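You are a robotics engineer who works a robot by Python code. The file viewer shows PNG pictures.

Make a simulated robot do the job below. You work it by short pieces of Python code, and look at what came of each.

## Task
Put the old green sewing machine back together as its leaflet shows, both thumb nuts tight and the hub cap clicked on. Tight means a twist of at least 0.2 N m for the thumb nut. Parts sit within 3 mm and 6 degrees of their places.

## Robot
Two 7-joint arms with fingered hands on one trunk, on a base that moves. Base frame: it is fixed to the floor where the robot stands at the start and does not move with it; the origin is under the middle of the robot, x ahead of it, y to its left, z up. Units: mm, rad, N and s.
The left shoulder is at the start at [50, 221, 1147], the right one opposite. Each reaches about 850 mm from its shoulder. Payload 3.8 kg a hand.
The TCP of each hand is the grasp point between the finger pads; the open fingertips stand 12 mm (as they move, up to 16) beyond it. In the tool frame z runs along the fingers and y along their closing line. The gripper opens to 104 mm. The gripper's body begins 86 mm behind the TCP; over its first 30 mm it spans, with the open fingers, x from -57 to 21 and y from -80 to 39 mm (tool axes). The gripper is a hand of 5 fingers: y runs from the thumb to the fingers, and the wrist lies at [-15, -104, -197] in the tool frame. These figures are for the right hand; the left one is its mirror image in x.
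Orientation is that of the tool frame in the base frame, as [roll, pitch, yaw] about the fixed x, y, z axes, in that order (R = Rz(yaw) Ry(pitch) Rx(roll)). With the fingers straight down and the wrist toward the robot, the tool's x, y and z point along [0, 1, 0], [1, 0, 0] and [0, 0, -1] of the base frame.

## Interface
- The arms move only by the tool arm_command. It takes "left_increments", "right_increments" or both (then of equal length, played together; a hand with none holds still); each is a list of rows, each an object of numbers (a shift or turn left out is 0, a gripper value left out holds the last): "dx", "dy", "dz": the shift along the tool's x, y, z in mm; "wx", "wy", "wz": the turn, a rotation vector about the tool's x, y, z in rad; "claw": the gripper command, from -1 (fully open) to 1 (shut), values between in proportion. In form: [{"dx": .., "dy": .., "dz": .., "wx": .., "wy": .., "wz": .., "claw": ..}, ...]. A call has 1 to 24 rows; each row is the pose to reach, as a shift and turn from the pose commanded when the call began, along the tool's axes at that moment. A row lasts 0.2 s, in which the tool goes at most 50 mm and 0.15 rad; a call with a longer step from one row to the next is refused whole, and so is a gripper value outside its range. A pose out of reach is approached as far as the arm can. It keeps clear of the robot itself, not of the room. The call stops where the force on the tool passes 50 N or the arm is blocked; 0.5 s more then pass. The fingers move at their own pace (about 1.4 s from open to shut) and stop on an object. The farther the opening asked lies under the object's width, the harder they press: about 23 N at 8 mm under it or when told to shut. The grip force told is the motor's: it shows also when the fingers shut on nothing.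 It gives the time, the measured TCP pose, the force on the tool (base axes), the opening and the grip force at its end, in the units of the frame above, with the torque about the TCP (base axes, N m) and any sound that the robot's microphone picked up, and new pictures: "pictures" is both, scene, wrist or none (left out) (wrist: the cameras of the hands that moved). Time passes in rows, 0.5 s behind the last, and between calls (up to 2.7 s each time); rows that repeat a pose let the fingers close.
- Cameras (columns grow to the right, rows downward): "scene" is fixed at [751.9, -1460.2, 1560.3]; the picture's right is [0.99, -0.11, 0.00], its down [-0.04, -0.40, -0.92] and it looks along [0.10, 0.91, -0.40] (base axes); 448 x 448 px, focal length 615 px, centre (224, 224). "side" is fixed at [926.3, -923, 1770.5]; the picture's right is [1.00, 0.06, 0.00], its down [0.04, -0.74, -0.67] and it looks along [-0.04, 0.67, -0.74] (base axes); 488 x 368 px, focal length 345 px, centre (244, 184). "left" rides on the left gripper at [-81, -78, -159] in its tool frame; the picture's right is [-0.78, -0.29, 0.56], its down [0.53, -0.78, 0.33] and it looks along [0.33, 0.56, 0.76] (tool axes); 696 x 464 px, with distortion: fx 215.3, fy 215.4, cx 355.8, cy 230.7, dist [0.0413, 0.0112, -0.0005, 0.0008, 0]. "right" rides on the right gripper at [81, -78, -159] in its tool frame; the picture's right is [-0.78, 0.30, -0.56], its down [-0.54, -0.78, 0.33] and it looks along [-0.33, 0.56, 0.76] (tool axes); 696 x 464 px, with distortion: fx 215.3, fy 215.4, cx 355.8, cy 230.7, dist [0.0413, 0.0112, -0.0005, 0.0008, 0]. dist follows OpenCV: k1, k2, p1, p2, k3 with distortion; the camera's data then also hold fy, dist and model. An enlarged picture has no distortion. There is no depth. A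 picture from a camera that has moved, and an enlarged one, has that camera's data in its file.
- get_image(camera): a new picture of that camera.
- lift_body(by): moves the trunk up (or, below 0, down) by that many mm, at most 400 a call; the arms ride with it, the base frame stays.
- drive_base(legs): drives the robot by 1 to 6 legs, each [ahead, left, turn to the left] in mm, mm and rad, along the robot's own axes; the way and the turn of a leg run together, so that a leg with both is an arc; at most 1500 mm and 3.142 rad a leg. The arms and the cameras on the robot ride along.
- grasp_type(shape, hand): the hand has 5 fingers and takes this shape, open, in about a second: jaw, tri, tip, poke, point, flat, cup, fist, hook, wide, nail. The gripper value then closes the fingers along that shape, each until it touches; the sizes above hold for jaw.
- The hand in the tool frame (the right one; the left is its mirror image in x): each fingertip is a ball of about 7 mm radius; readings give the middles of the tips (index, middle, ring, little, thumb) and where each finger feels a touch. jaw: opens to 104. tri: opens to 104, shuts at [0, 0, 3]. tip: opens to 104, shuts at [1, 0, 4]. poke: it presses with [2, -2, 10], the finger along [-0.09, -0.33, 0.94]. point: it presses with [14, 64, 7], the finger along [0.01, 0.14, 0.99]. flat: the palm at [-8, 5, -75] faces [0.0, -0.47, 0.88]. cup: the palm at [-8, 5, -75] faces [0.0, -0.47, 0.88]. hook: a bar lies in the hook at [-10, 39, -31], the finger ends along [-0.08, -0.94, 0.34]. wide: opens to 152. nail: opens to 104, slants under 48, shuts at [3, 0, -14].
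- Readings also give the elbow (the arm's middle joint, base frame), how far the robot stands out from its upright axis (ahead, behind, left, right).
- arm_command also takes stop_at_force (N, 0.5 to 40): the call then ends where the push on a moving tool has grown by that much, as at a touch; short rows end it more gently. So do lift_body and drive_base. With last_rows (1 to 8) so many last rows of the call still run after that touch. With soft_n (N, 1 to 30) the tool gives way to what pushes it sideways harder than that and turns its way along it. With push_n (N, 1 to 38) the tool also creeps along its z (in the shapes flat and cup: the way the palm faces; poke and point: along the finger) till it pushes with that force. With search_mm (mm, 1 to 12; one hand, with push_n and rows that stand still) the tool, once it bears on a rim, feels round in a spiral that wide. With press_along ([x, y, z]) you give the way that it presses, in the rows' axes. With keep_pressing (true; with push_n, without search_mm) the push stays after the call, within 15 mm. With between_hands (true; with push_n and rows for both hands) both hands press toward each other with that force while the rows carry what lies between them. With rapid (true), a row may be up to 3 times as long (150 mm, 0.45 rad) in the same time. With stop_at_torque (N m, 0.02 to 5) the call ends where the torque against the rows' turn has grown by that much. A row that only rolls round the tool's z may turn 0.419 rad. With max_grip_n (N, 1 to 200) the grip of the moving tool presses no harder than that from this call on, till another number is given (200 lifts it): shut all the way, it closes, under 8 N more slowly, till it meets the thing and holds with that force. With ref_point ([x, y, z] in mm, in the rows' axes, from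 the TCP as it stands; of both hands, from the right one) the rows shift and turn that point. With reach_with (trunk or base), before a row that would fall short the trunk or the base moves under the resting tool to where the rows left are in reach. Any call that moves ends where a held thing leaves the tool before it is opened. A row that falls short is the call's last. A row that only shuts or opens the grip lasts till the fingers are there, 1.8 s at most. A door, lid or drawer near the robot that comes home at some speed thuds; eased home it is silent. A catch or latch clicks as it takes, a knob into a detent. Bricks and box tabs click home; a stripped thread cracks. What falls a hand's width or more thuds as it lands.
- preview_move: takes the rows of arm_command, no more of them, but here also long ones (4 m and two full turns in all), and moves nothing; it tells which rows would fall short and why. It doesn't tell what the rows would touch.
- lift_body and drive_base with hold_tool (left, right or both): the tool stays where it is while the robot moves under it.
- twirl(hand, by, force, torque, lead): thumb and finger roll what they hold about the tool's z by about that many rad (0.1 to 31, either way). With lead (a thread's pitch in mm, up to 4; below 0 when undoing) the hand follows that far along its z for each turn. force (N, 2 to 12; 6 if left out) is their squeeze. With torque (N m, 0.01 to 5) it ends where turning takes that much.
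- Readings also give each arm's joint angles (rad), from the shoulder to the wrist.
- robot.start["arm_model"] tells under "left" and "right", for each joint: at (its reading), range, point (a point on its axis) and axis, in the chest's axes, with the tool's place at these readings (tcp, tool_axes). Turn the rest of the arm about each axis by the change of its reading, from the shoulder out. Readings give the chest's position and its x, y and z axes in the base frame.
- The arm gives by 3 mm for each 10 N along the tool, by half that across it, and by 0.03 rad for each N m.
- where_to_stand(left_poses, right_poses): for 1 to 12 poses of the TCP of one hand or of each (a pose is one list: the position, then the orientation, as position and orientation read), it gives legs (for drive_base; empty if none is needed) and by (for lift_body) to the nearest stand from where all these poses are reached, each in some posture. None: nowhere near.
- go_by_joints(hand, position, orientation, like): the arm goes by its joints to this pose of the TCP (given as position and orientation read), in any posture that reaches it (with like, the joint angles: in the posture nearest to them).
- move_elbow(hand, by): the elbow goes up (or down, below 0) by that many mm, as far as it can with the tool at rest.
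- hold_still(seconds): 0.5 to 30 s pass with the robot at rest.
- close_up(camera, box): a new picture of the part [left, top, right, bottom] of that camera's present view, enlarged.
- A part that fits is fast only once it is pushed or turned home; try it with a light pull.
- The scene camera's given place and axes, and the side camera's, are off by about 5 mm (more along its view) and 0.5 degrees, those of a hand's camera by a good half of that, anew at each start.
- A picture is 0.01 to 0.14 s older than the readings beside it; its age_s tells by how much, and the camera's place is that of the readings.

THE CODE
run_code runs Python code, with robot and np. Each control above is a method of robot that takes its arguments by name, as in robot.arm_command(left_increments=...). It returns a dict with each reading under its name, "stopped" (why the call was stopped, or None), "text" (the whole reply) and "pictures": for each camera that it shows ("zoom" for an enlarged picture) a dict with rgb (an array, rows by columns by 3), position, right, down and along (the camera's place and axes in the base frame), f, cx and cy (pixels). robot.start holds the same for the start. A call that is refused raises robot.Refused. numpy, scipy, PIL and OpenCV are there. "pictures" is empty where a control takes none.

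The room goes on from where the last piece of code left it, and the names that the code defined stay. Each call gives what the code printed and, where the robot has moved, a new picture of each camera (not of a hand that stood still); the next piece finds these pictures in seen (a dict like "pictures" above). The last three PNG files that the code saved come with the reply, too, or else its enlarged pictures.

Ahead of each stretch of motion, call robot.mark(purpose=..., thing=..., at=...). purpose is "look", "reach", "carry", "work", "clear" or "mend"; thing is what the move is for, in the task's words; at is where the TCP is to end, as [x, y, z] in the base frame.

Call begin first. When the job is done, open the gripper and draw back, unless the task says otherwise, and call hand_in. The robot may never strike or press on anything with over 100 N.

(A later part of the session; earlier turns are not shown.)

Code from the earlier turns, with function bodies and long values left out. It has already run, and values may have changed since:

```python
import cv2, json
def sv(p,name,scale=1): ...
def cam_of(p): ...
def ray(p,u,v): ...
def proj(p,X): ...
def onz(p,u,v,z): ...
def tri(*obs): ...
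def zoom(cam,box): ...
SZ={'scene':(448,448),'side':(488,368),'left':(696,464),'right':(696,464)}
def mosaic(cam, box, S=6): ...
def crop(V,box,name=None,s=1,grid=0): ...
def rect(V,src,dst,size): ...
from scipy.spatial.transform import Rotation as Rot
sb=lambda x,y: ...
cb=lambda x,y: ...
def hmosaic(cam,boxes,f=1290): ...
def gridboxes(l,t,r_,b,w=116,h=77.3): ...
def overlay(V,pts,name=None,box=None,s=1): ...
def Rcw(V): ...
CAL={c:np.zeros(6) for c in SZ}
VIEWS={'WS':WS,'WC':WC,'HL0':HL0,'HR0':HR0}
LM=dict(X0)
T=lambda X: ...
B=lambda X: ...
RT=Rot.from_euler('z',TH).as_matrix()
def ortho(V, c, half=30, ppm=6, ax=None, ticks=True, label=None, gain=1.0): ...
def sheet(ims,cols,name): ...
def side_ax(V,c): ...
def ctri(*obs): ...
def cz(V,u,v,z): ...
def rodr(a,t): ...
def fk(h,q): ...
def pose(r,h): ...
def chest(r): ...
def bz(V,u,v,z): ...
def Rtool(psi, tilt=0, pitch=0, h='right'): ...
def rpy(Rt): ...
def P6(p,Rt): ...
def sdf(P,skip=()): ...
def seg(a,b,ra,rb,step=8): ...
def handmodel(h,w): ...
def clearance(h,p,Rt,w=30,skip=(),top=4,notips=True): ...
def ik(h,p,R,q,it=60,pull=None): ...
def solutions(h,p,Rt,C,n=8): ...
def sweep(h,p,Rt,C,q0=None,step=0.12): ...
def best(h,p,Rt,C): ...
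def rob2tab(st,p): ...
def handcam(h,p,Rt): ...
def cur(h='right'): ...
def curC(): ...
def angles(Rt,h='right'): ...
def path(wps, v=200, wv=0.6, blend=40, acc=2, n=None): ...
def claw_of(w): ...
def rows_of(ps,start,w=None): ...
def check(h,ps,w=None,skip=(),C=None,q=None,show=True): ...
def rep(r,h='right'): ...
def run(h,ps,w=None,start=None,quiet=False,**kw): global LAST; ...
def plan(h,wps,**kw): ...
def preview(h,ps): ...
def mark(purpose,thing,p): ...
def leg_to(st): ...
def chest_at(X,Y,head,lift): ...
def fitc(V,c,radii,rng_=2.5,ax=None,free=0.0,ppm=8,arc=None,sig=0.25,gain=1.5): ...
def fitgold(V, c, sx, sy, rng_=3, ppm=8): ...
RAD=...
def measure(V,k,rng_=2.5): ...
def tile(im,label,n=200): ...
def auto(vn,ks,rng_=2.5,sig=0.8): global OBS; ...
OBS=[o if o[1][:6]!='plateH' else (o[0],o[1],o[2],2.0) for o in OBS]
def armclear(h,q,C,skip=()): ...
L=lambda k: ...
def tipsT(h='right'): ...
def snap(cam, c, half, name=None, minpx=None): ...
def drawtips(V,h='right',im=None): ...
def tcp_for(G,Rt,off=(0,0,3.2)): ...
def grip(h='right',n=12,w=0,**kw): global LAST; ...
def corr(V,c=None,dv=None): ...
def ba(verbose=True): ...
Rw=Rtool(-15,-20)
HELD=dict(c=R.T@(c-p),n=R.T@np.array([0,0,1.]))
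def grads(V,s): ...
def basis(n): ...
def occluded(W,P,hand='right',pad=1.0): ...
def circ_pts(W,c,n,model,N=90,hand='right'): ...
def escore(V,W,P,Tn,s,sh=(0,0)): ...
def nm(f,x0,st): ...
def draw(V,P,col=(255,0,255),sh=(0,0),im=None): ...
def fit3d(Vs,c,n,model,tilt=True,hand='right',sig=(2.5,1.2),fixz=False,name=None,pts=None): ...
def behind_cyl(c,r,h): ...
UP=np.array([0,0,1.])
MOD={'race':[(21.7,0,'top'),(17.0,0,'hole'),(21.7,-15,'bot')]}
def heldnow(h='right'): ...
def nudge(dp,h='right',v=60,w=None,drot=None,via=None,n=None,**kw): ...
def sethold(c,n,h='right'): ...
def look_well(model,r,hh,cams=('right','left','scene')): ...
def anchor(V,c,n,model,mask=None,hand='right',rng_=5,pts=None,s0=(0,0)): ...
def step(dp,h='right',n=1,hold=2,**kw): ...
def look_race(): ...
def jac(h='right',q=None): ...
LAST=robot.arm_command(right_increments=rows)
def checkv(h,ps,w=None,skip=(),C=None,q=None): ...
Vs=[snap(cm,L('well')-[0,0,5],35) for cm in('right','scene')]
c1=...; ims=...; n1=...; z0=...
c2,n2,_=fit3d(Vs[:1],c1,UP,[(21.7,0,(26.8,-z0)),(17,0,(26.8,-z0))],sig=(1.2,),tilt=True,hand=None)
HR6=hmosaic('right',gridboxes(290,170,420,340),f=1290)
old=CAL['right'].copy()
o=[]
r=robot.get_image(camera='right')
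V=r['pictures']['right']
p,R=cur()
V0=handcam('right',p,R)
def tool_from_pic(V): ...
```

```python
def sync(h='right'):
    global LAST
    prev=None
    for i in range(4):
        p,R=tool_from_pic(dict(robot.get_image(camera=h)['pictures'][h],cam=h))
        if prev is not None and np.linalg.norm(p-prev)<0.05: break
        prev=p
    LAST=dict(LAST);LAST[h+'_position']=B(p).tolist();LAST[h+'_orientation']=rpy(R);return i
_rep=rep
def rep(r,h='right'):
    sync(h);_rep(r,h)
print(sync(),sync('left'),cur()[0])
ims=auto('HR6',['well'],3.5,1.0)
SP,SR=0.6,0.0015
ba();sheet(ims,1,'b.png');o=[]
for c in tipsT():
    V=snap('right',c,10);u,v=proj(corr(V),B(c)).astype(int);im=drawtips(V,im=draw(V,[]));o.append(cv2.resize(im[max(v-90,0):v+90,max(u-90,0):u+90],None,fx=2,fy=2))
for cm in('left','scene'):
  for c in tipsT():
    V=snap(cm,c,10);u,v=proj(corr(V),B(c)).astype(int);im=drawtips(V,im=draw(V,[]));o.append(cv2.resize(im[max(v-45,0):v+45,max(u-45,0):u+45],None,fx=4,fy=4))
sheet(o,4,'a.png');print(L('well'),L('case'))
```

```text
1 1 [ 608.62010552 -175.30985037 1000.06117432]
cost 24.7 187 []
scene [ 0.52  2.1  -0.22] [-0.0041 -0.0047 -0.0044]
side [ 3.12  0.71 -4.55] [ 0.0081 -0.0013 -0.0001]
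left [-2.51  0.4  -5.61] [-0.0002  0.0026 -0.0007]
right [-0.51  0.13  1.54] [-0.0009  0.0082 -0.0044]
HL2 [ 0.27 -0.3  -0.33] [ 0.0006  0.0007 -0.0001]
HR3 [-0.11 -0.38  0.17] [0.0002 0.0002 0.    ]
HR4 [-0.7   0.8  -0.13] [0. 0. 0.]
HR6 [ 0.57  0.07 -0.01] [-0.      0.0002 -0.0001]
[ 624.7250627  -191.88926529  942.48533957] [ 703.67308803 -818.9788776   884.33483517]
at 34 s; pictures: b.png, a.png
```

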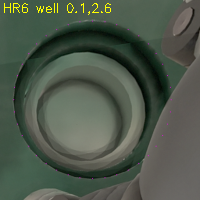

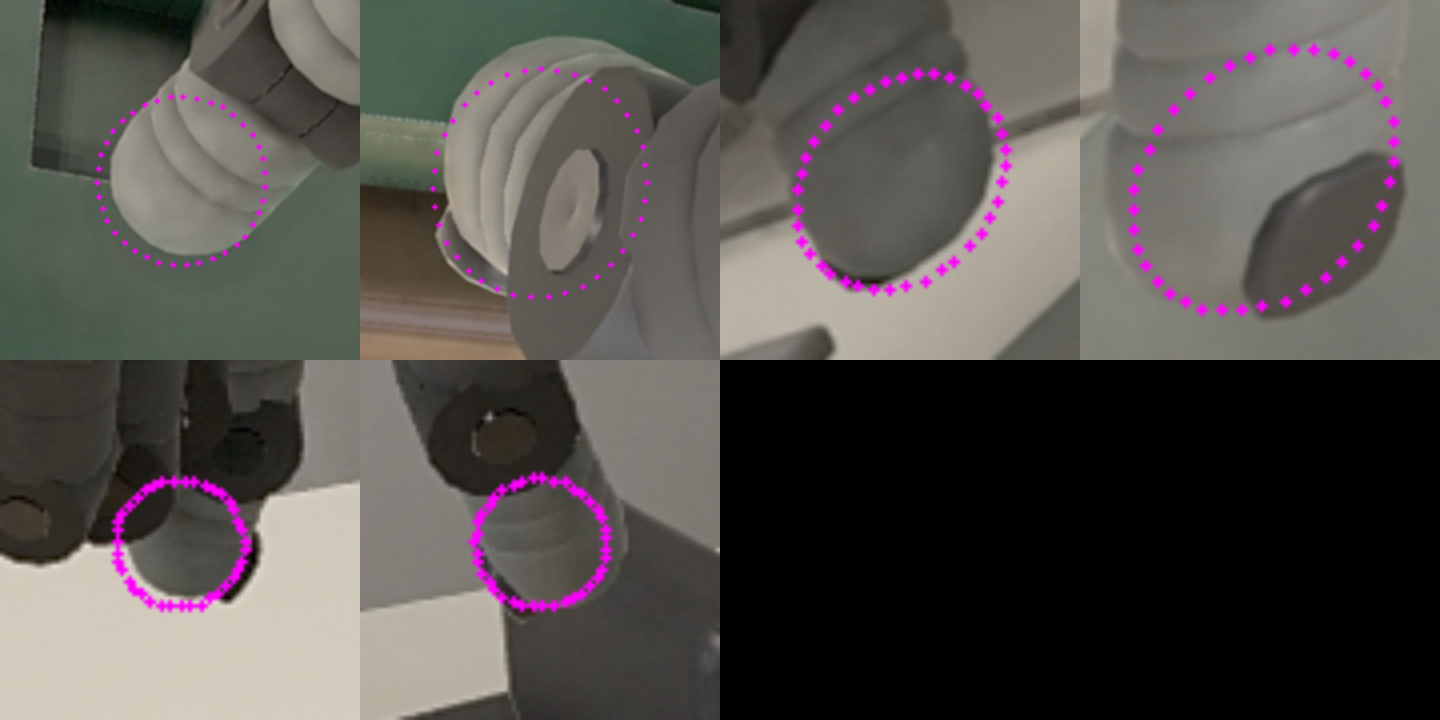

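```python
RACE_C=L('well')+[-0.3,0.2,-11.3]
pc=L('case');Rc=Rtool(10,-20)
ps=plan('right',[([603,-182,1060],Rw),([620,-210,1190],Rtool(5,-20)),([790,-400,1175],Rtool(20,-20)),([770,-720,1030],Rtool(15,-20)),(pc+[0,0,62],Rc)],v=230,blend=80);check('right',ps,104)
mark('reach','black bobbin case (leaflet step 3)',pc)
run('right',ps,w=104)
LAST=robot.grasp_type(shape='nail',hand='right');rep(LAST);print(LAST['right_fingertips'])
HR7=hmosaic('right',gridboxes(130,130,400,400),f=1100);VIEWS['HR7']=HR7
sv(overlay(corr(HR7),LM),'a.png')
```

```text
right 23 rows; ik True hand ('index/head', -9.5) 2 arm (50, 'pillar') margin 0.0 q [ 1.55  2.24 -2.16  1.67  2.44 -0.6  -0.89] elbow [ 354. -849. 1315.]
t=39.6 stop=None right p=[ 701.44 -819.49  945.83] ang=(9.69, -20.2, 0.03) F=[-0.4  0.1  0. ] M=[-0.01  0.02 -0.01] open=90.7 grip=0.0 elbow=[ 339. -843. 1293.] q=[1.674, 2.29, -2.175, 1.665, 2.293, -0.665, -0.806]
   tips [-0.4, 58.2, 2.4] [0.1, -59.0, 1.0] {"right joints allow a turn about the tool's z of": [0.524, -1.571]}
t=40.5 stop=None right p=[ 701.54 -819.33  946.02] ang=(9.71, -20.15, 0.01) F=[ 0.2 -0.3 -0.5] M=[ 0.04  0.02 -0.01] open=90.7 grip=0.1 elbow=[ 339. -843. 1293.] q=[1.672, 2.288, -2.175, 1.667, 2.292, -0.663, -0.805]
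   tips [-0.4, 58.2, 2.4] [0.1, -59.0, 1.0] {}
[[-0.4, 58.2, 2.4], [-9.2, -4.0, -47.6], [-24.9, -7.1, -55.6], [-35.8, -8.6, -61.4], [0.1, -59.0, 1.0]]
at 41 s; pictures: scene, right, side, a.png
```

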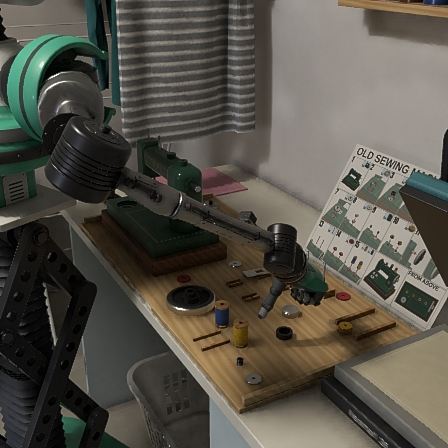

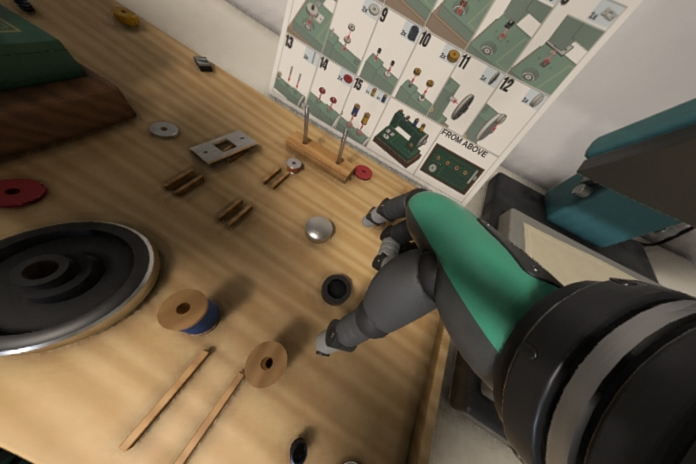

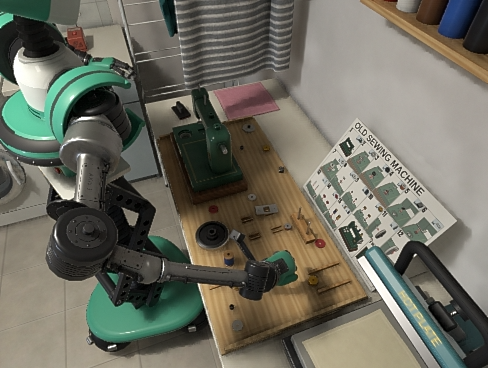

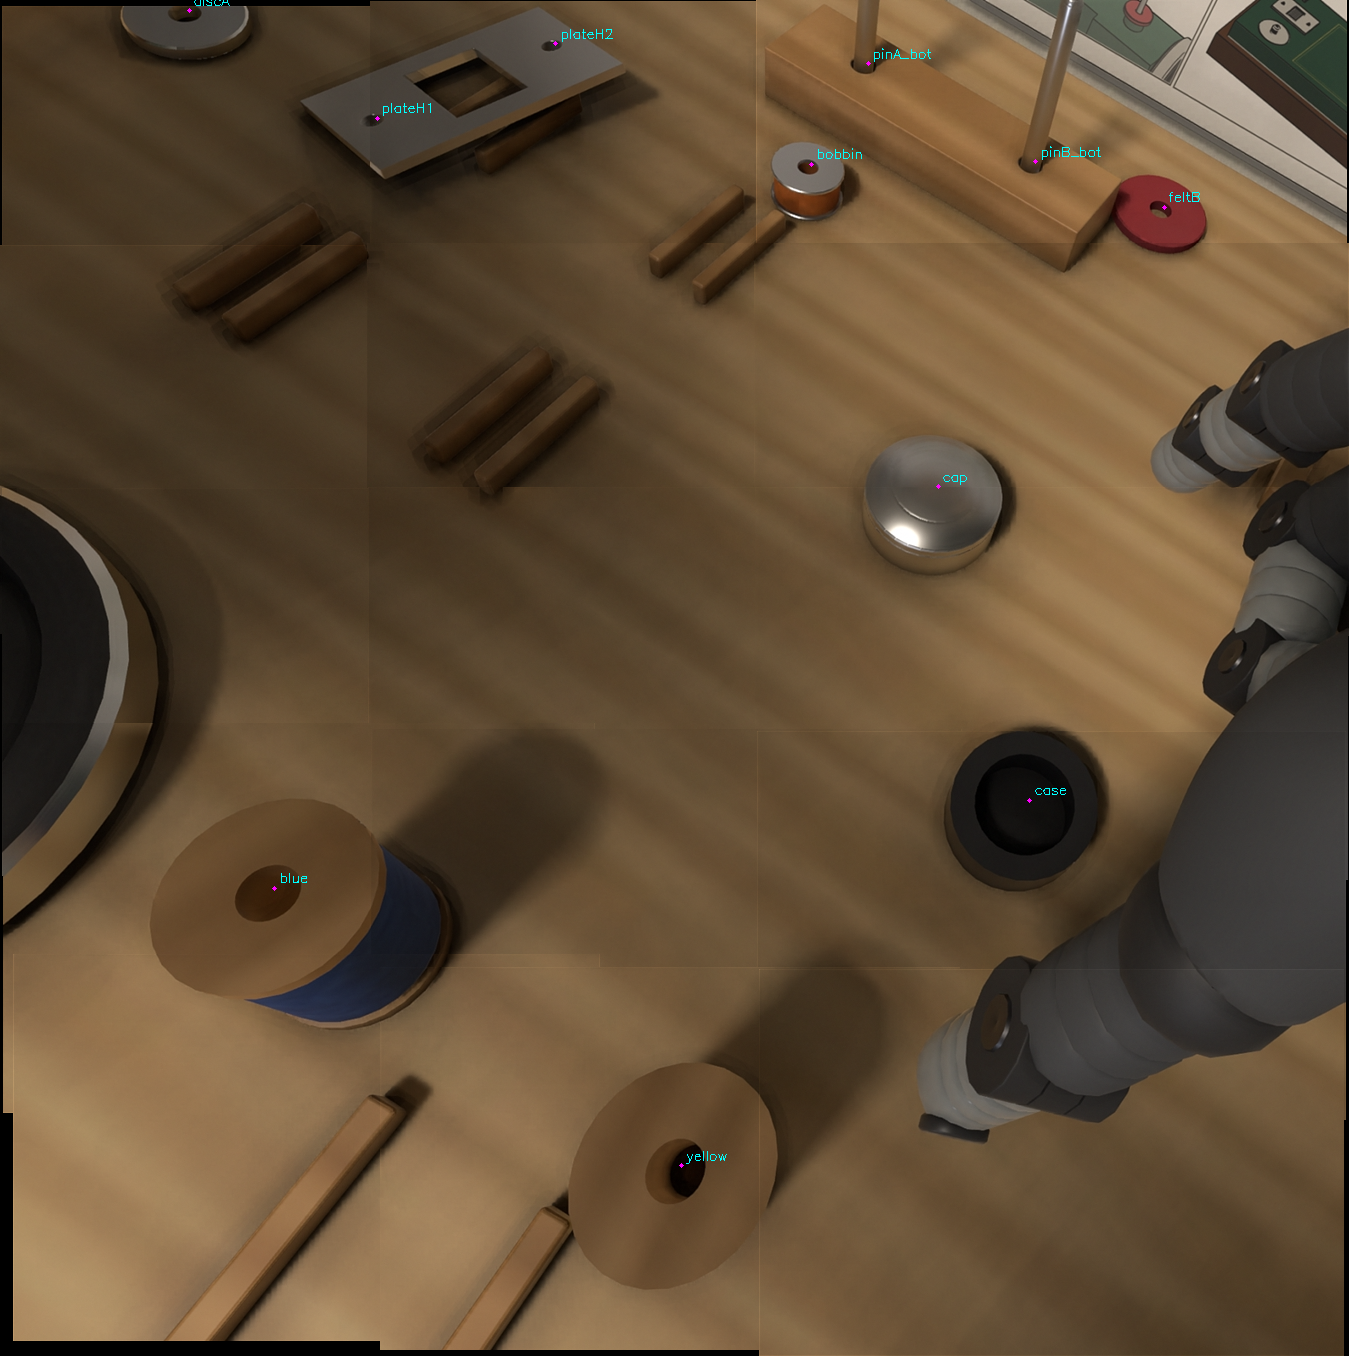

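```python
def machine_check():
    out=[]
    for cm in('side','scene'):
        for k in('goldFL','goldFR','boss2'):
            V=snap(cm,L(k),20);c,_,im=measure(V,k,2);out.append((cm,k,(c-L(k))[:2].round(2).tolist()))
    print(out)
machine_check()
ims=auto('HR7',['case','blue','yellow','bobbin','feltB','plateH1','plateH2'],2.0,1.0);ba();sheet(ims,7,'b.png');print(L('case'),L('bobbin'),L('well'))
def go(h,wps,w=None,wc=None,minc=3,mina=15,skip=(),v=220,blend=70,wv=0.6,**kw):
    ps=plan(h,wps,v=v,blend=blend,wv=wv);C=curC();q=np.array(LAST[h+'_joint angles']);w0=LAST[h+'_opening'];hc=[];ac=[];oks=[]
    for i,(p,R) in enumerate(ps):
        ww=w0 if w is None else w0+np.clip(w-w0,-15*(i+1),15*(i+1))
        q,ok=ik(h,C[1].T@(p-C[0]),C[1].T@R,q);oks.append(ok);hc.append(clearance(h,p,R,ww if wc is None else wc,skip,1)[0]);ac.append(armclear(h,q,C,skip))
    m=min(hc,key=lambda x:x[1]);print(len(ps),'rows ik',all(oks),m,hc.index(m),min(ac),'elbow',(C[0]+C[1]@fk(h,q)[2][3]).round())
    if not all(oks) or m[1]<minc or min(ac)[0]<mina: checkv(h,ps,w if wc is None else wc,skip);raise RuntimeError('path not clear; nothing moved')
    return run(h,ps,w=w,**kw)
go('right',[(L('case')+[0,0,35],Rtool(10,-20))],w=40,v=40)
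print(LAST['right_fingertips'])
```

```text
[('side', 'goldFL', [0.06, 0.19]), ('side', 'goldFR', [-0.19, 0.06]), ('side', 'boss2', [-0.05, 0.06]), ('scene', 'goldFL', [0.19, 0.19]), ('scene', 'goldFR', [-0.06, 0.19]), ('scene', 'boss2', [-0.08, -0.18])]
cost 26.0 201 []
scene [-0.3   2.04  0.57] [-0.004  -0.0043 -0.004 ]
side [ 2.5   0.82 -4.02] [ 0.0084 -0.001   0.0003]
left [-2.84  0.42 -5.61] [ 0.      0.0029 -0.0005]
right [-0.59 -0.17  1.27] [-0.0013  0.0083 -0.0041]
HR3 [-0.21 -0.31  0.21] [0.0001 0.0002 0.    ]
HR4 [-0.81  0.88 -0.14] [0. 0. 0.]
HR6 [ 0.58  0.14 -0.03] [-0.0001  0.0002 -0.0001]
HR7 [ 0.45 -0.53  0.04] [0.0003 0.0005 0.0002]
[ 703.23434758 -818.62219686  884.58848934] [ 829.6225359  -671.52041159  884.24175037] [ 624.69039171 -191.74911664  942.73545528]
6 rows ik True ('tips/yellow', 32.9) 0 (104, 'presslid') elbow [ 349. -844. 1280.]
t=46.7 stop=None right p=[ 701.89 -818.89  919.09] ang=(10.19, -19.77, -0.33) F=[0.1 0.6 0.4] M=[ 0.01 -0.   -0.03] open=39.5 grip=0.0 elbow=[ 351. -844. 1284.] q=[1.744, 2.26, -2.267, 1.606, 2.299, -0.648, -0.855]
   tips [1.1, 25.6, -14.7] [1.0, -26.7, -15.3] {"right joints allow a turn about the tool's z of": [0.524, -1.396]}
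[[1.1, 25.6, -14.7], [-8.8, -4.3, -48.0], [-24.6, -7.2, -56.2], [-35.8, -8.6, -61.4], [1.0, -26.7, -15.3]]
at 47 s; pictures: scene, right, side, b.png
```

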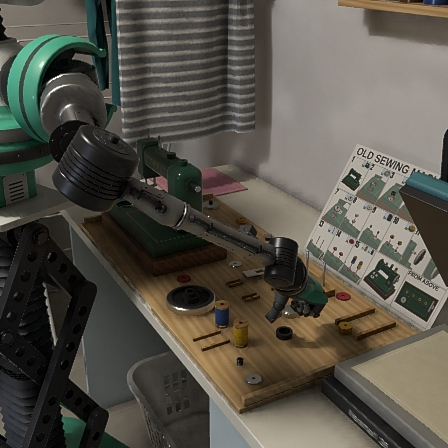

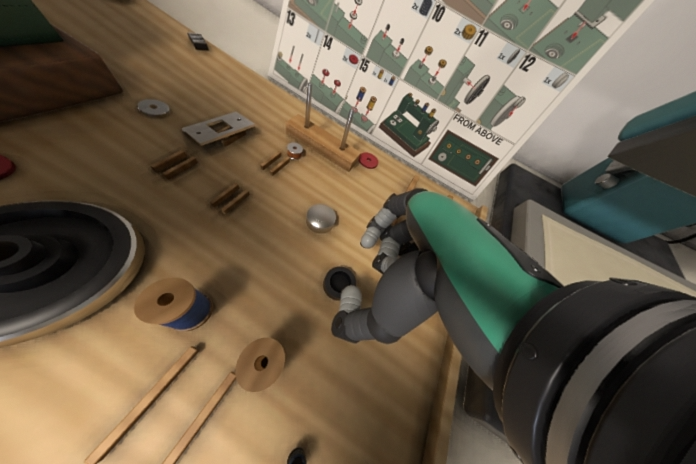

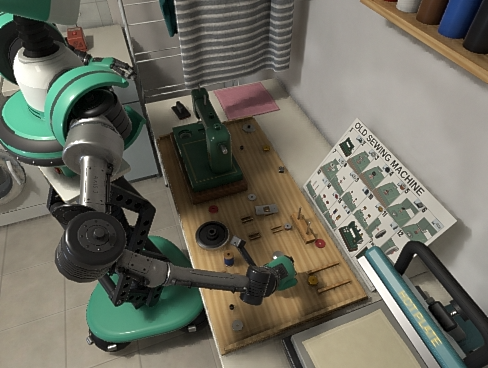

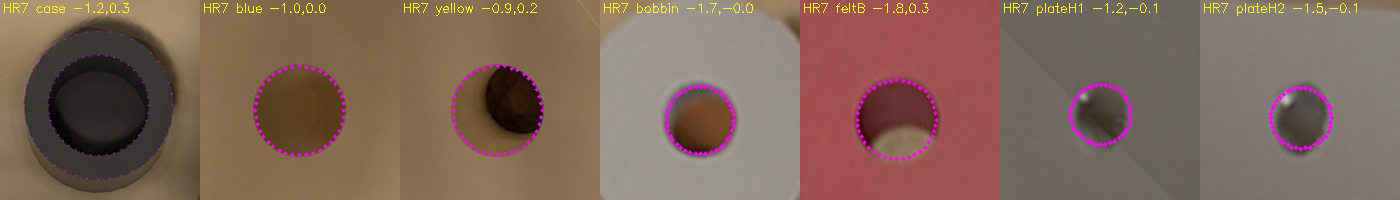

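```python
p,R=cur();Vc=snap('scene',p+[0,0,25],50);Vr=snap('right',p+[0,0,15],50)
a=ortho(Vc,p-R[:,2]*25,60,7,ax=(R[:,1],-R[:,2]),gain=1.8);b=ortho(Vr,p-R[:,2]*25,60,7,ax=(R[:,1],-R[:,2]),gain=1.8)
sheet([a,b,drawtips(Vc,im=draw(Vc,[])),drawtips(Vr,im=draw(Vr,[]))],2,'a.png')
```

```text
at 47 s; pictures: a.png
```

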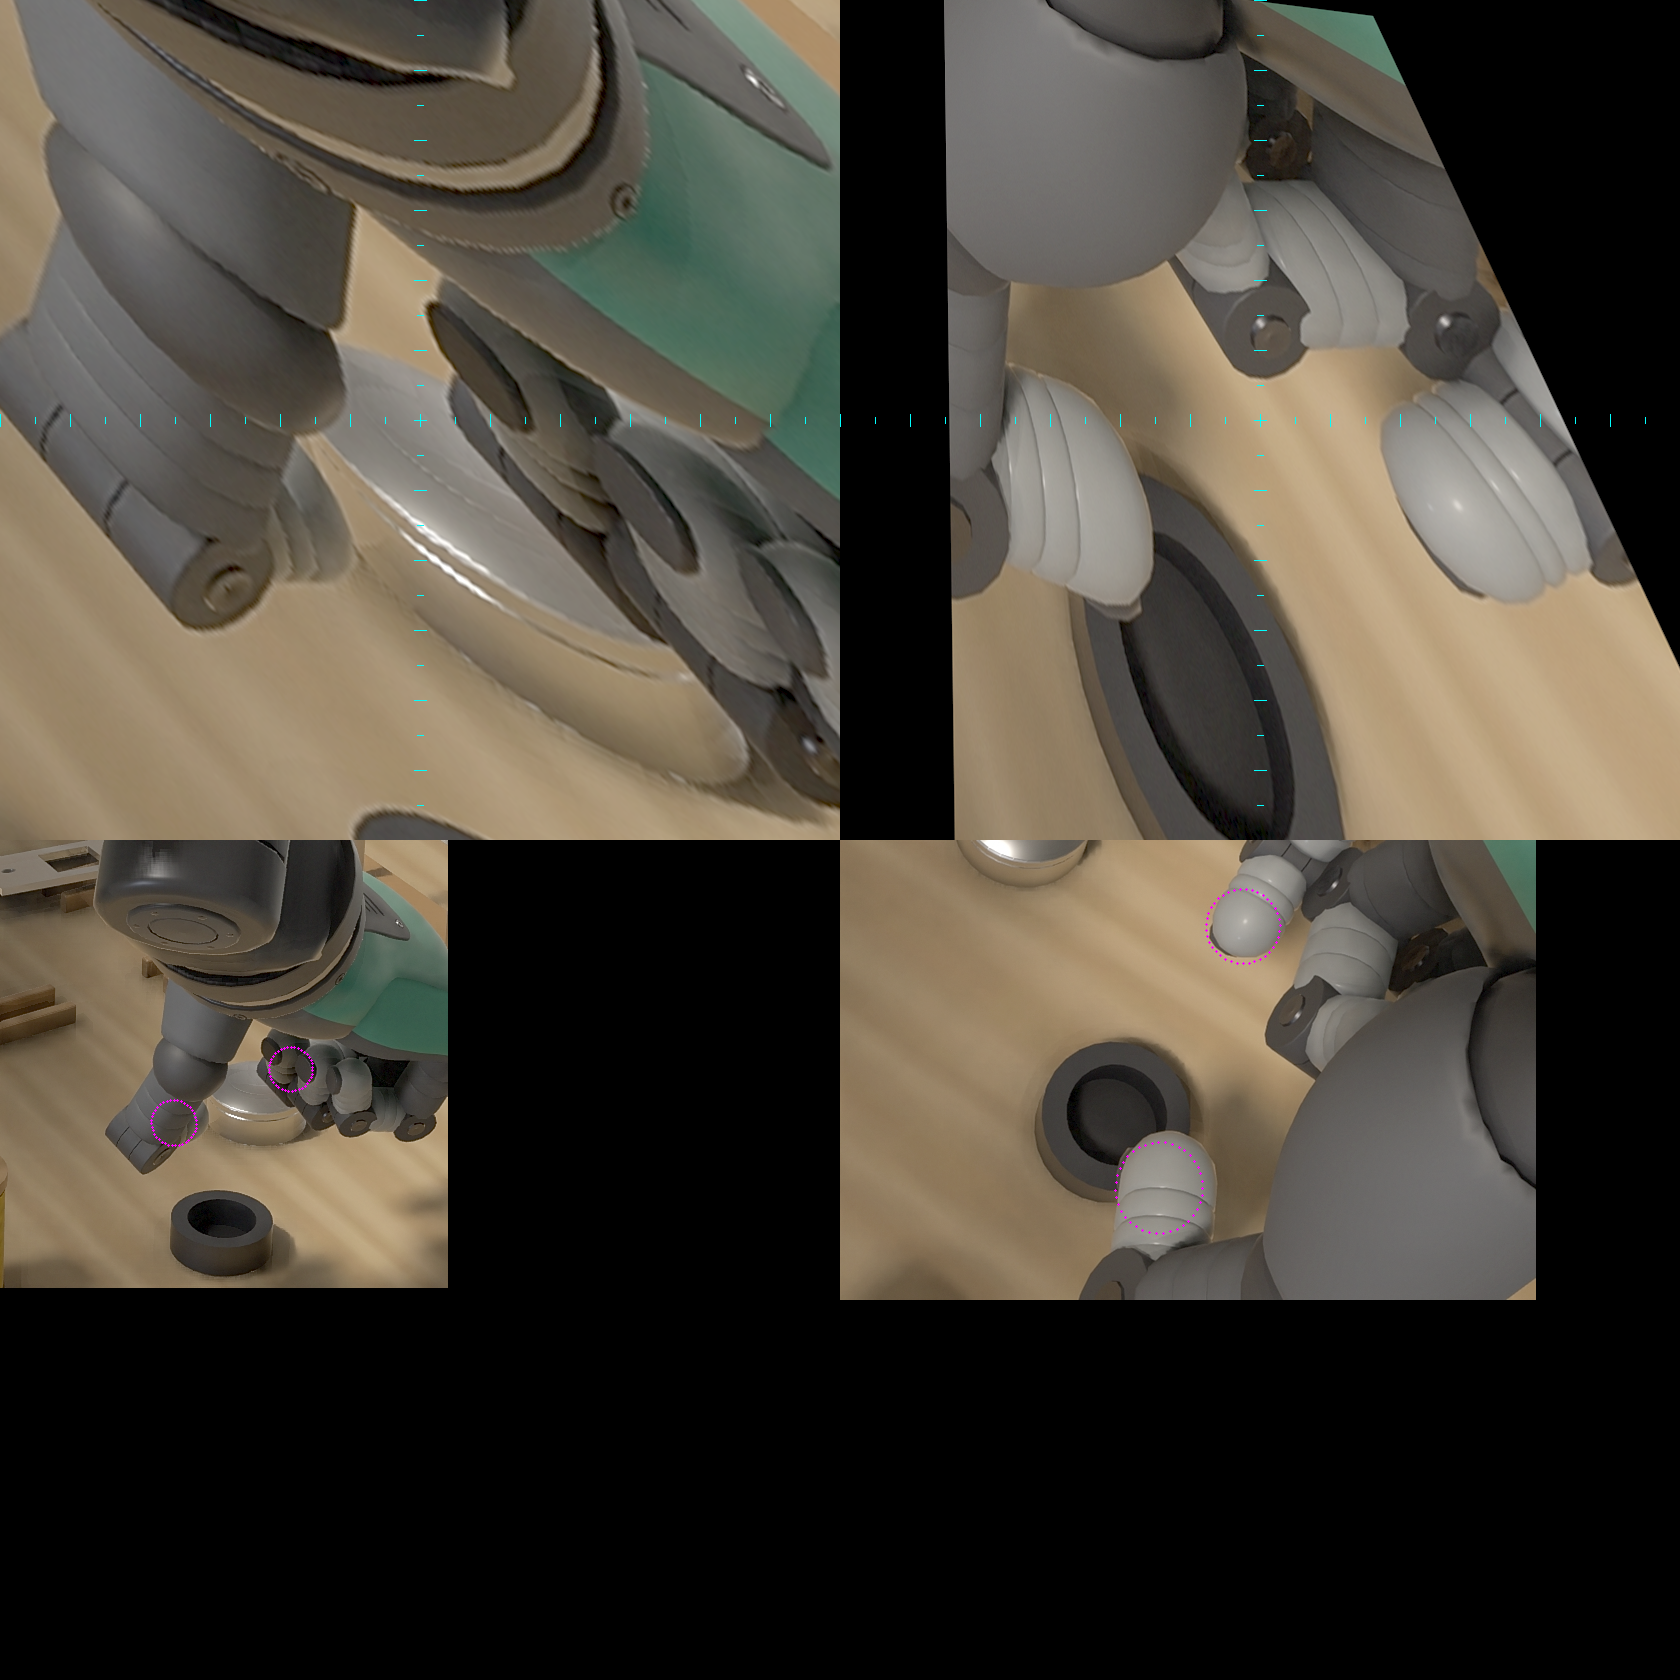

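```python
print(clearance('right',*cur(),104))
LAST=robot.grasp_type(shape='tip',hand='right');sync()
Rc=Rtool(10,-20)
go('right',[(tcp_for(L('case')+[0,0,16],Rc),Rc)],w=48,v=25,wc=70)
V=snap('right',L('case'),35);c,_,im=fitc(V,L('case'),RAD['case'],2.5);print(c-L('case'),LAST['right_fingertips'])
sheet([drawtips(V,im=draw(V,[])),im],2,'a.png');cc=c
```

```text
[('tips/yellow', 15.2), ('thumb/yellow', 22.5), ('index/board', 48.4), ('thumb/board', 51.5)]
6 rows ik True ('tips/yellow', 27.8) 0 (104, 'presslid') elbow [ 354. -843. 1270.]
t=49.3 stop=None right p=[ 705.15 -820.08  905.29] ang=(9.72, -19.9, 0.43) F=[0.4 0.8 0.1] M=[-0.02 -0.04  0.  ] open=47.4 grip=0.1 elbow=[ 351. -842. 1270.] q=[1.813, 2.257, -2.337, 1.564, 2.311, -0.634, -0.897]
   tips [0.1, 30.2, 4.2] [0.1, -30.9, 3.7] {"right joints allow a turn about the tool's z of": [0.524, -1.396]}
[ 0.54631939 -0.01378574  0.        ] [[0.1, 30.2, 4.2], [-8.4, -3.5, -46.9], [-24.8, -6.9, -54.5], [-35.8, -8.6, -61.4], [0.1, -30.9, 3.7]]
at 49 s; pictures: scene, right, side, a.png
```

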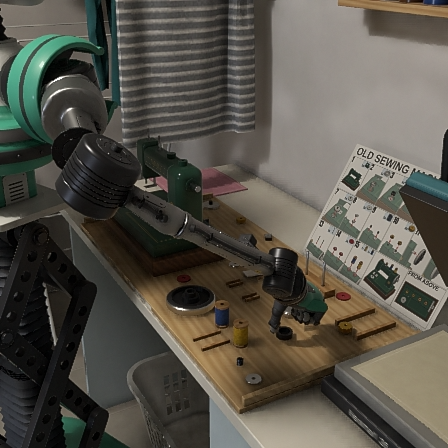

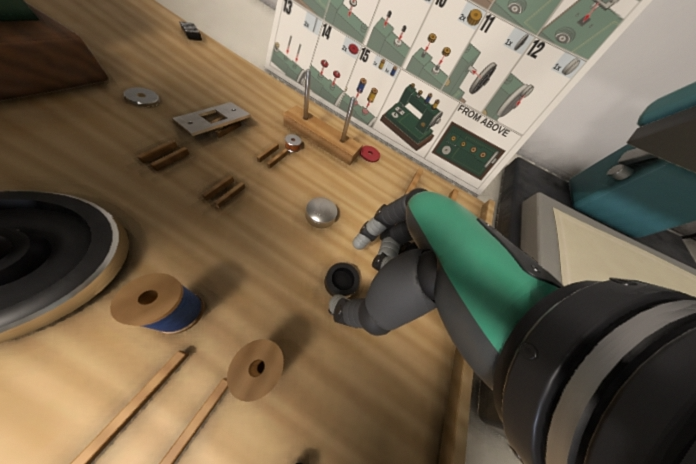

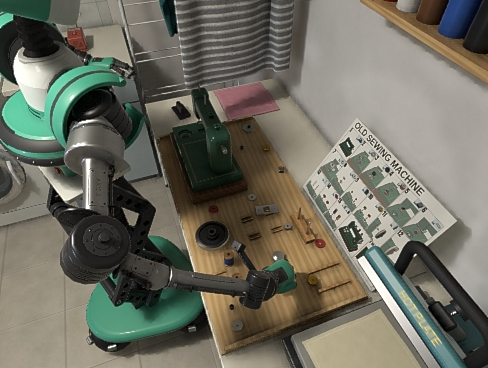

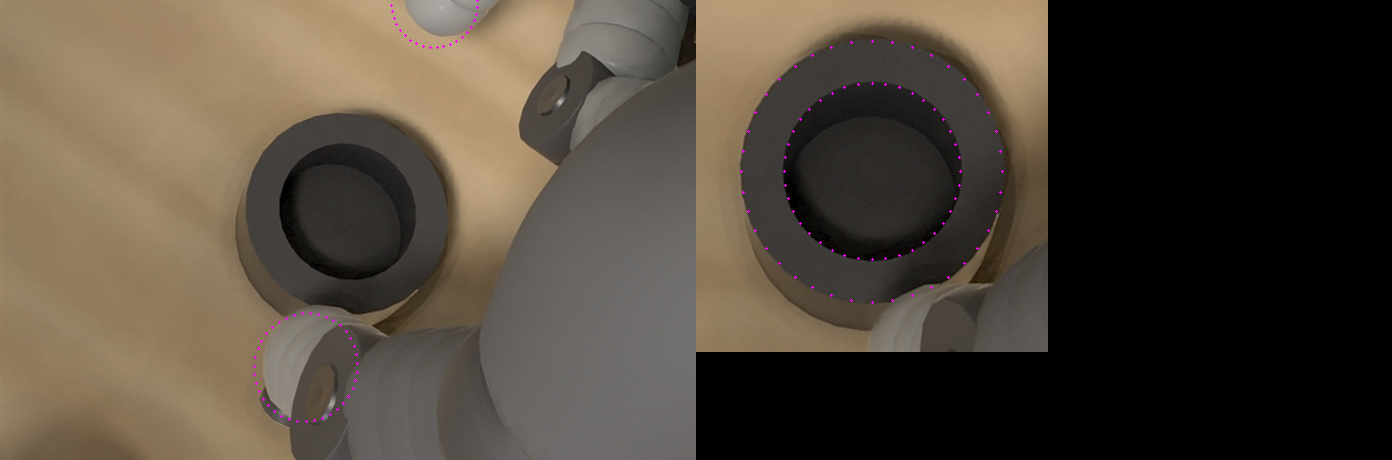

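```python
PIN=(0.4,-1.0,3.5)
go('right',[(tcp_for(cc+[0,0,0.7],Rc,PIN),Rc)],v=40)
print(np.mean(tipsT(),0)-cc)
grip(n=8)
V=snap('right',L('case'),35);c1,n1,ims=fit3d([V],cc,UP,[(16.3,0,'top'),(11,0,'hole')],tilt=False,fixz=True);print(c1-cc,np.mean(tipsT(),0)-c1)
sheet(ims+[drawtips(snap('scene',cc,30))],2,'a.png');sethold(c1,UP)
```

```text
5 rows ik True ('index/board', 18.1) 4 (102, 'presslid') elbow [ 359. -842. 1260.]
t=50.8 stop=None right p=[ 704.59 -819.79  887.12] ang=(10.28, -20.2, 0.02) F=[-0.7  0.3  0.1] M=[ 0.03 -0.03 -0.04] open=47.7 grip=0.0 elbow=[ 358. -840. 1256.] q=[1.876, 2.241, -2.403, 1.51, 2.32, -0.642, -0.93]
   tips [0.1, 30.2, 4.2] [0.1, -30.9, 3.7] {"right joints allow a turn about the tool's z of": [0.524, -1.222]}
[ 0.20212302  0.21578492 -1.14225677]
t=52.5 stop=None right p=[ 704.69 -820.06  887.46] ang=(10.27, -20.18, 0.05) F=[-0.9 -0.5 -0.3] M=[-0.01  0.   -0.02] open=29.7 grip=8.3 elbow=[ 358. -840. 1256.] q=[1.876, 2.241, -2.402, 1.51, 2.32, -0.644, -0.93]
   tips [0.5, 21.2, 3.5] [-0.4, -19.7, 3.7] {'right_mean force': [0.12, 0.17, 0.18], 'right_touch': [[0.6, 17.1, 5.0], None, None, None, [-1.1, -15.4, 5.1]], "right joints allow a turn about the tool's z of": [0.524, -1.222]}
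[2.21078    0.62737098 0.        ] [-0.78597282 -0.64948398 -0.48544871]
at 52 s; pictures: scene, right, side, a.png
```

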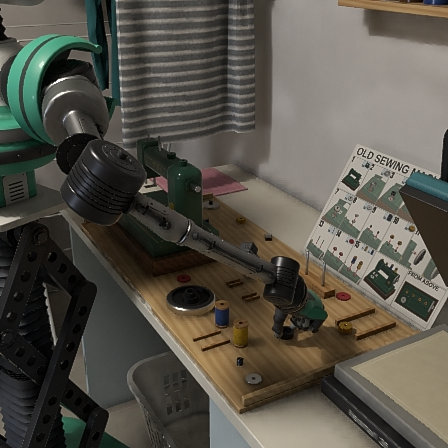

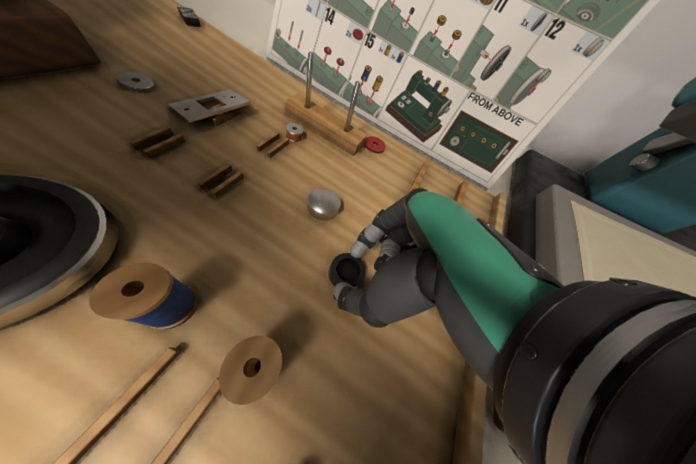

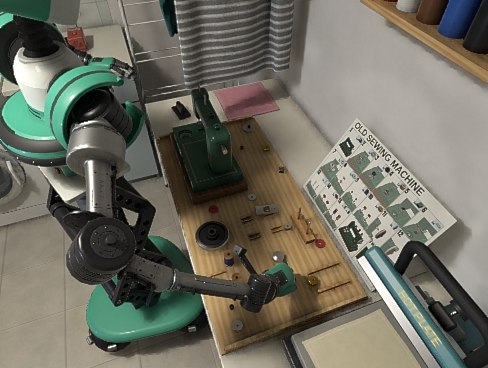

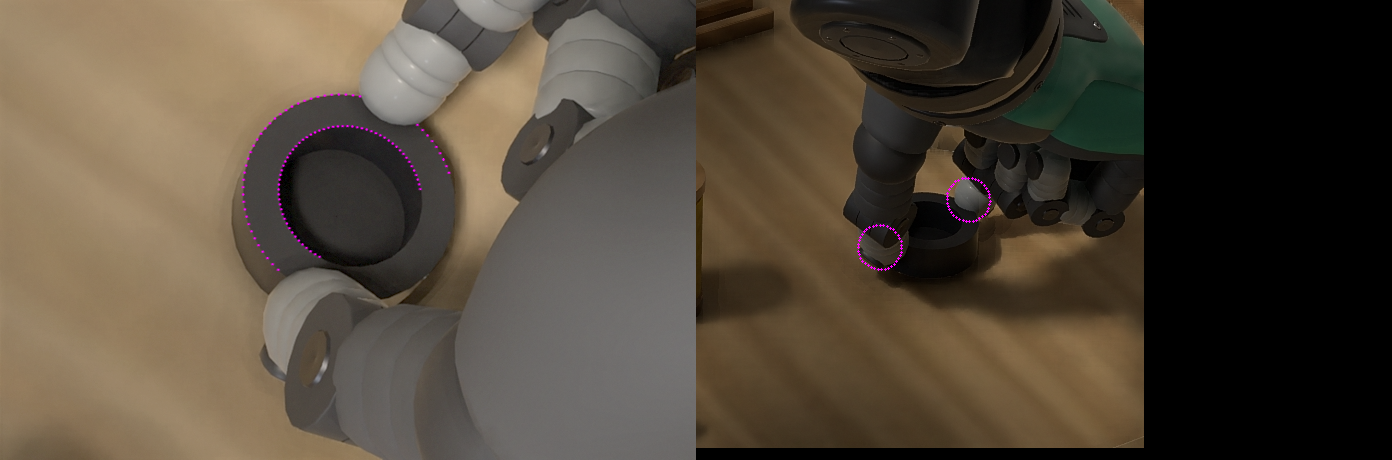

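```python
MOD['case']=[(16.3,0,'top'),(11.1,0,'hole'),(16.3,-12.5,'bot')]
def tcp_hold(c,Rt): return np.asarray(c,float)-Rt@HELD['c']
mark('carry','bobbin case into the hook ring',L('well')+[0,0,8])
tgt=tcp_hold(L('well')+[0,0,20],Rw)
go('right',[(cur()[0]+[0,0,70],Rc),([770,-700,1040],Rtool(15,-20)),([795,-400,1180],Rtool(20,-20)),([620,-210,1195],Rtool(5,-20)),([605,-192,1040],Rw),(tgt,Rw)],v=230,blend=80)
def look_in(model,r,hh,name='a.png',s0r=(0,0),tilt=True):
    c0,n0=heldnow();Vs=[snap(cm,L('well')+[0,0,8],35) for cm in('right','left','scene')]
    for V,s0,rg in zip(Vs,[s0r,(-2,2),(0,0)],[7,5,3]): print(V['cam'],anchor(V,L('well'),UP,[(26.8,0,'hole')],behind_cyl(c0,r,hh),rng_=rg,s0=s0).round(1),end=' ')
    c1,n1,_=fit3d(Vs,c0,n0,model,name=name,tilt=tilt);print('\npred',(c0-L('well')).round(2),'fit',(c1-L('well')).round(2),n1.round(3));return c1,n1,Vs
c1,n1,Vs=look_in(MOD['case'],16.3,12.5)
```

```text
25 rows ik True ('index/head', 7.5) 24 (44, 'pillar') elbow [ 658. -532. 1179.]
t=53.9 stop=stopped in row 5 (right hand): the held thing left the tool; the commanded pose is now the measured one right p=[ 718.34 -797.41  970.83] ang=(10.74, -19.52, -0.08) F=[-0.1 -0.5 -0.5] M=[0.04 0.01 0.  ] open=9.2 grip=0.0 elbow=[ 346. -848. 1312.] q=[1.585, 2.264, -2.077, 1.765, 2.238, -0.63, -0.677]
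   tips [-0.4, 12.6, 4.3] [0.0, -11.6, 3.3] {"right joints allow a turn about the tool's z of": [0.349, -2.269], 'stopped in row 5 (right hand)': 'the held thing left the tool; the commanded pose is now the measured one'}
Traceback (most recent call last):
  File "code55", line 11, in <module>
    c1,n1,Vs=look_in(MOD['case'],16.3,12.5)
             ~~~~~~~^^^^^^^^^^^^^^^^^^^^^^^
  File "code55", line 8, in look_in
    c0,n0=heldnow();Vs=[snap(cm,L('well')+[0,0,8],35) for cm in('right','left','scene')]
                        ~~~~^^^^^^^^^^^^^^^^^^^^^^^^^
  File "code24", line 10, in snap
    V=dict(zoom(cam,[l,t,l+w,t+h]),cam=cam)
           ~~~~^^^^^^^^^^^^^^^^^^^
  File "code2", line 28, in zoom
    return robot.close_up(camera=cam,box=[float(b) for b in box])['pictures']['zoom']
           ~~~~~~~~~~~~~~^^^^^^^^^^^^^^^^^^^^^^^^^^^^^^^^^^^^^^^^
Refused: -1133.6287022757078 is not a number from 0 to 696
at 54 s; pictures: scene, right, side
```

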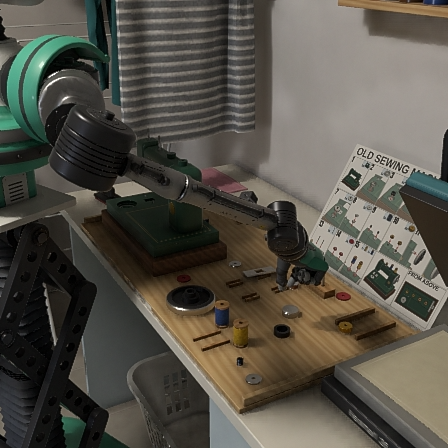

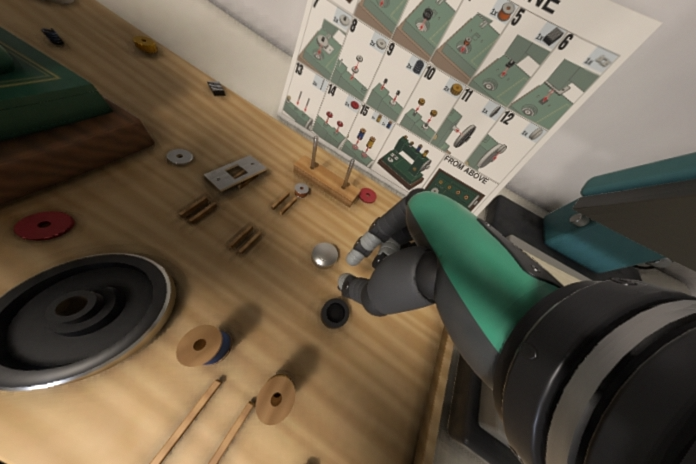

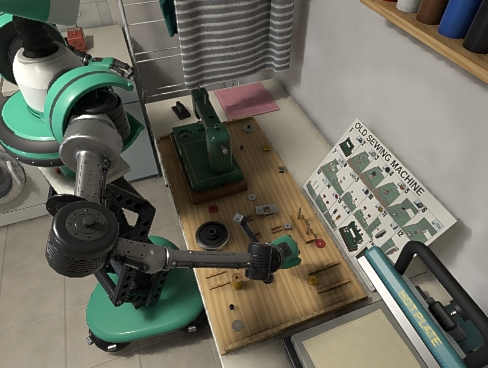

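```python
def snap(cam,c,half,name=None):
    V0=dict(robot.get_image(camera=cam)['pictures'][cam],cam=cam);W=corr(V0)
    pts=np.array([B(np.asarray(c)+half*np.array(d)) for d in[(1,0,0),(-1,0,0),(0,1,0),(0,-1,0),(0,0,.5),(0,0,-.5)]]);uv=proj(W,pts);lo,hi=uv.min(0),uv.max(0)
    Wd,Hd=SZ[cam];w=min(max(hi[0]-lo[0],(hi[1]-lo[1])*Wd/Hd,Wd/6),Wd-0.01);h=w*Hd/Wd;m=(lo+hi)/2
    l=min(max(m[0]-w/2,0),Wd-w-.001);t=min(max(m[1]-h/2,0),Hd-h-.001)
    V=dict(zoom(cam,[l,t,l+w,t+h]),cam=cam)
    if name: VIEWS[name]=V
    return V
OBS=[(v,'case0' if k=='case' else k,u,s) for v,k,u,s in OBS];LM['case0']=LM['case'].copy()
g=cz(dict(seen['right'],cam='right'),335.5,312,L('case')[2]);print(g)
Vs=[snap(cm,g,30) for cm in('right','scene')]
c1,n1,ims=fit3d(Vs,g,UP,MOD['case'],tilt=False,name='a.png');print(c1);LM['case']=B(c1)
cc=np.array([c1[0],c1[1],884.5])
mark('mend','bobbin case that slipped',cc)
go('right',[(tcp_for(cc+[0,0,35],Rc,PIN),Rc),(tcp_for(cc+[0,0,-2.6],Rc,PIN),Rc)],w=48,v=70,blend=25)
V=snap('right',cc,35);c,_,im=fitc(V,cc,RAD['case'],2.5);print(np.mean(tipsT(),0)-c);cc=c
```

```text
[ 703.5 -810.5  884.6]
[ 703.37644032 -811.11658676  884.97136083]
9 rows ik True ('index/board', 14.7) 8 (102, 'presslid') elbow [ 359. -843. 1260.]
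t=56.4 stop=None right p=[ 706.05 -810.09  884.13] ang=(10.01, -19.97, 0.05) F=[-0.2 -0.2  0.9] M=[-0.01 -0.02 -0.03] open=47.6 grip=0.1 elbow=[ 359. -843. 1258.] q=[1.869, 2.241, -2.414, 1.546, 2.3, -0.602, -0.904]
   tips [0.5, 31.2, 4.1] [-0.1, -31.3, 3.3] {"right joints allow a turn about the tool's z of": [0.349, -1.222]}
[ 3.10226188  2.23046866 -3.77942001]
at 56 s; pictures: scene, right, side, a.png
```

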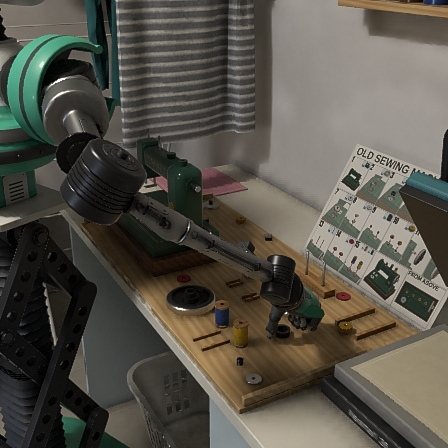

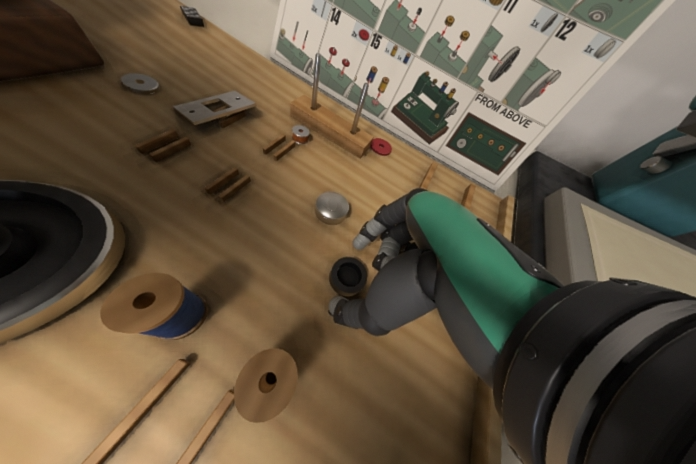

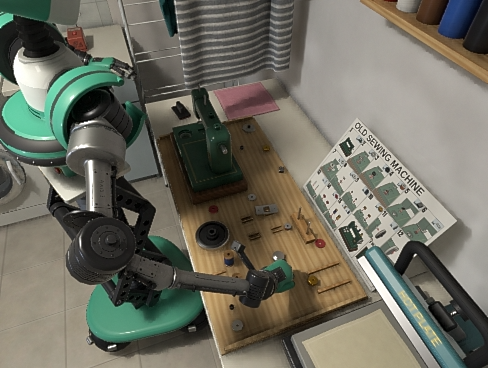

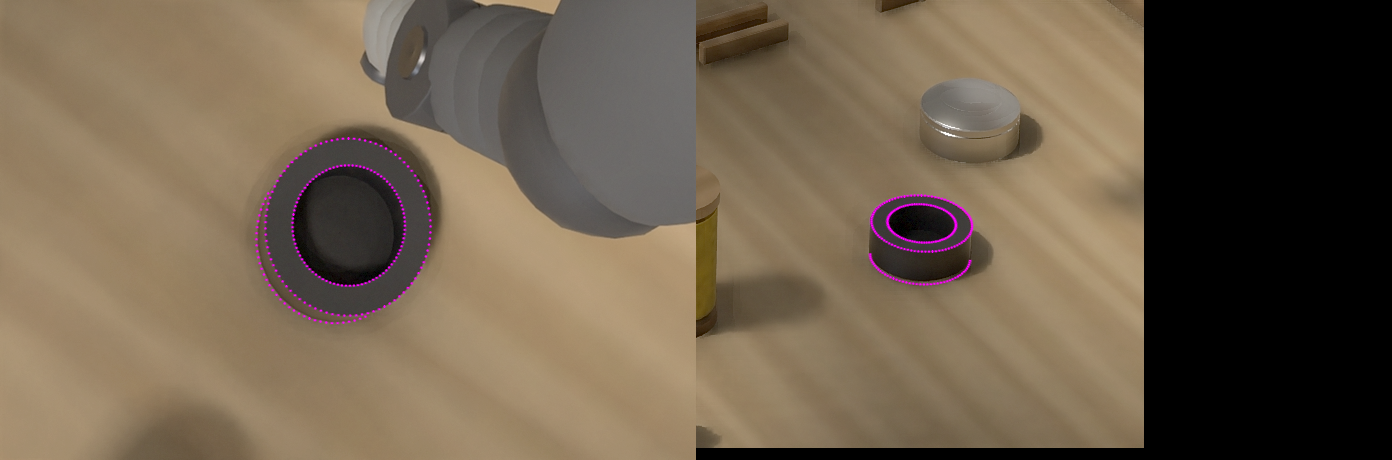

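```python
r=robot.preview_move(right_increments=[{'dx':0.0}]);print(r['text'],r.keys())
k=[k for k in r if 'fingertips' in k][0];f=np.array(r[k]);p,R=cur()
print((T(f)-(p+np.array(LAST['right_fingertips'])@R.T)).round(1))
```

```text
every row is in reach
right fingertips at the last pose, as now bent (base frame): [[995.0, -446.0, 883.0], [981.0, -486.0, 928.0], [988.0, -503.0, 930.0], [994.0, -514.0, 932.0], [943.0, -481.0, 884.0]] dict_keys(['stopped', 'text', 'every row is in reach', 'right fingertips at the last pose, as now bent (base frame)', 'pictures'])
[[-1.5 -2.7  2.5]
 [-1.7 -2.   3.4]
 [-1.5 -1.5  3. ]
 [-0.3 -1.9  2.8]
 [-1.8 -2.4  3. ]]
at 56 s; pictures: scene, side
```

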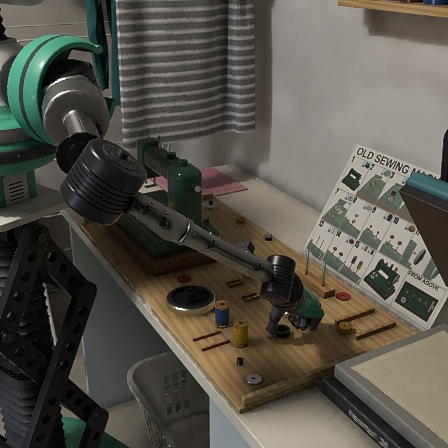

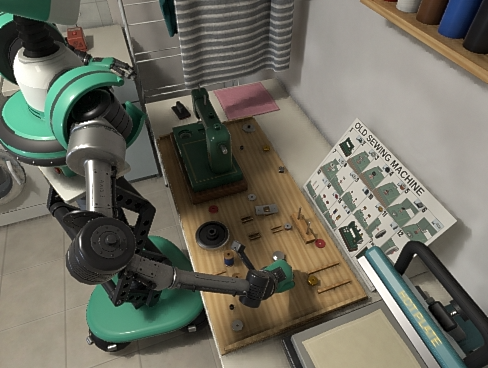

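```python
def lag(h='right'):
    r=robot.preview_move(**{h+'_increments':[{'dx':0.0}]});k=[k for k in r if 'fingertips' in k][0];f=np.array(r[k]);p,R=cur(h)
    return (T(f)-(p+np.array(LAST[h+'_fingertips'])@R.T)).mean(0).round(1)
sync();print(cur()[0],lag())
LAST=robot.hold_still(seconds=0.6);rep(LAST);print(lag(),curC()[0])
```

```text
[ 706.05175788 -810.09394635  884.12987661] [-1.3 -2.1  2.9]
t=57.0 stop=None right p=[ 705.75 -810.09  884.07] ang=(10.01, -19.92, 0.06) F=[ 0.1 -0.1  0.4] M=[ 0.02 -0.01  0.03] open=47.6 grip=0.1 elbow=[ 360. -841. 1256.] q=[1.869, 2.241, -2.414, 1.548, 2.299, -0.602, -0.904]
   tips [0.5, 31.2, 4.1] [-0.1, -31.3, 3.3] {'right_mean force': [0.31, -0.36, 0.1]}
[-1.  -2.1  3. ] [ 281.49499091 -372.49749005 1327.        ]
at 57 s; pictures: scene, side
```

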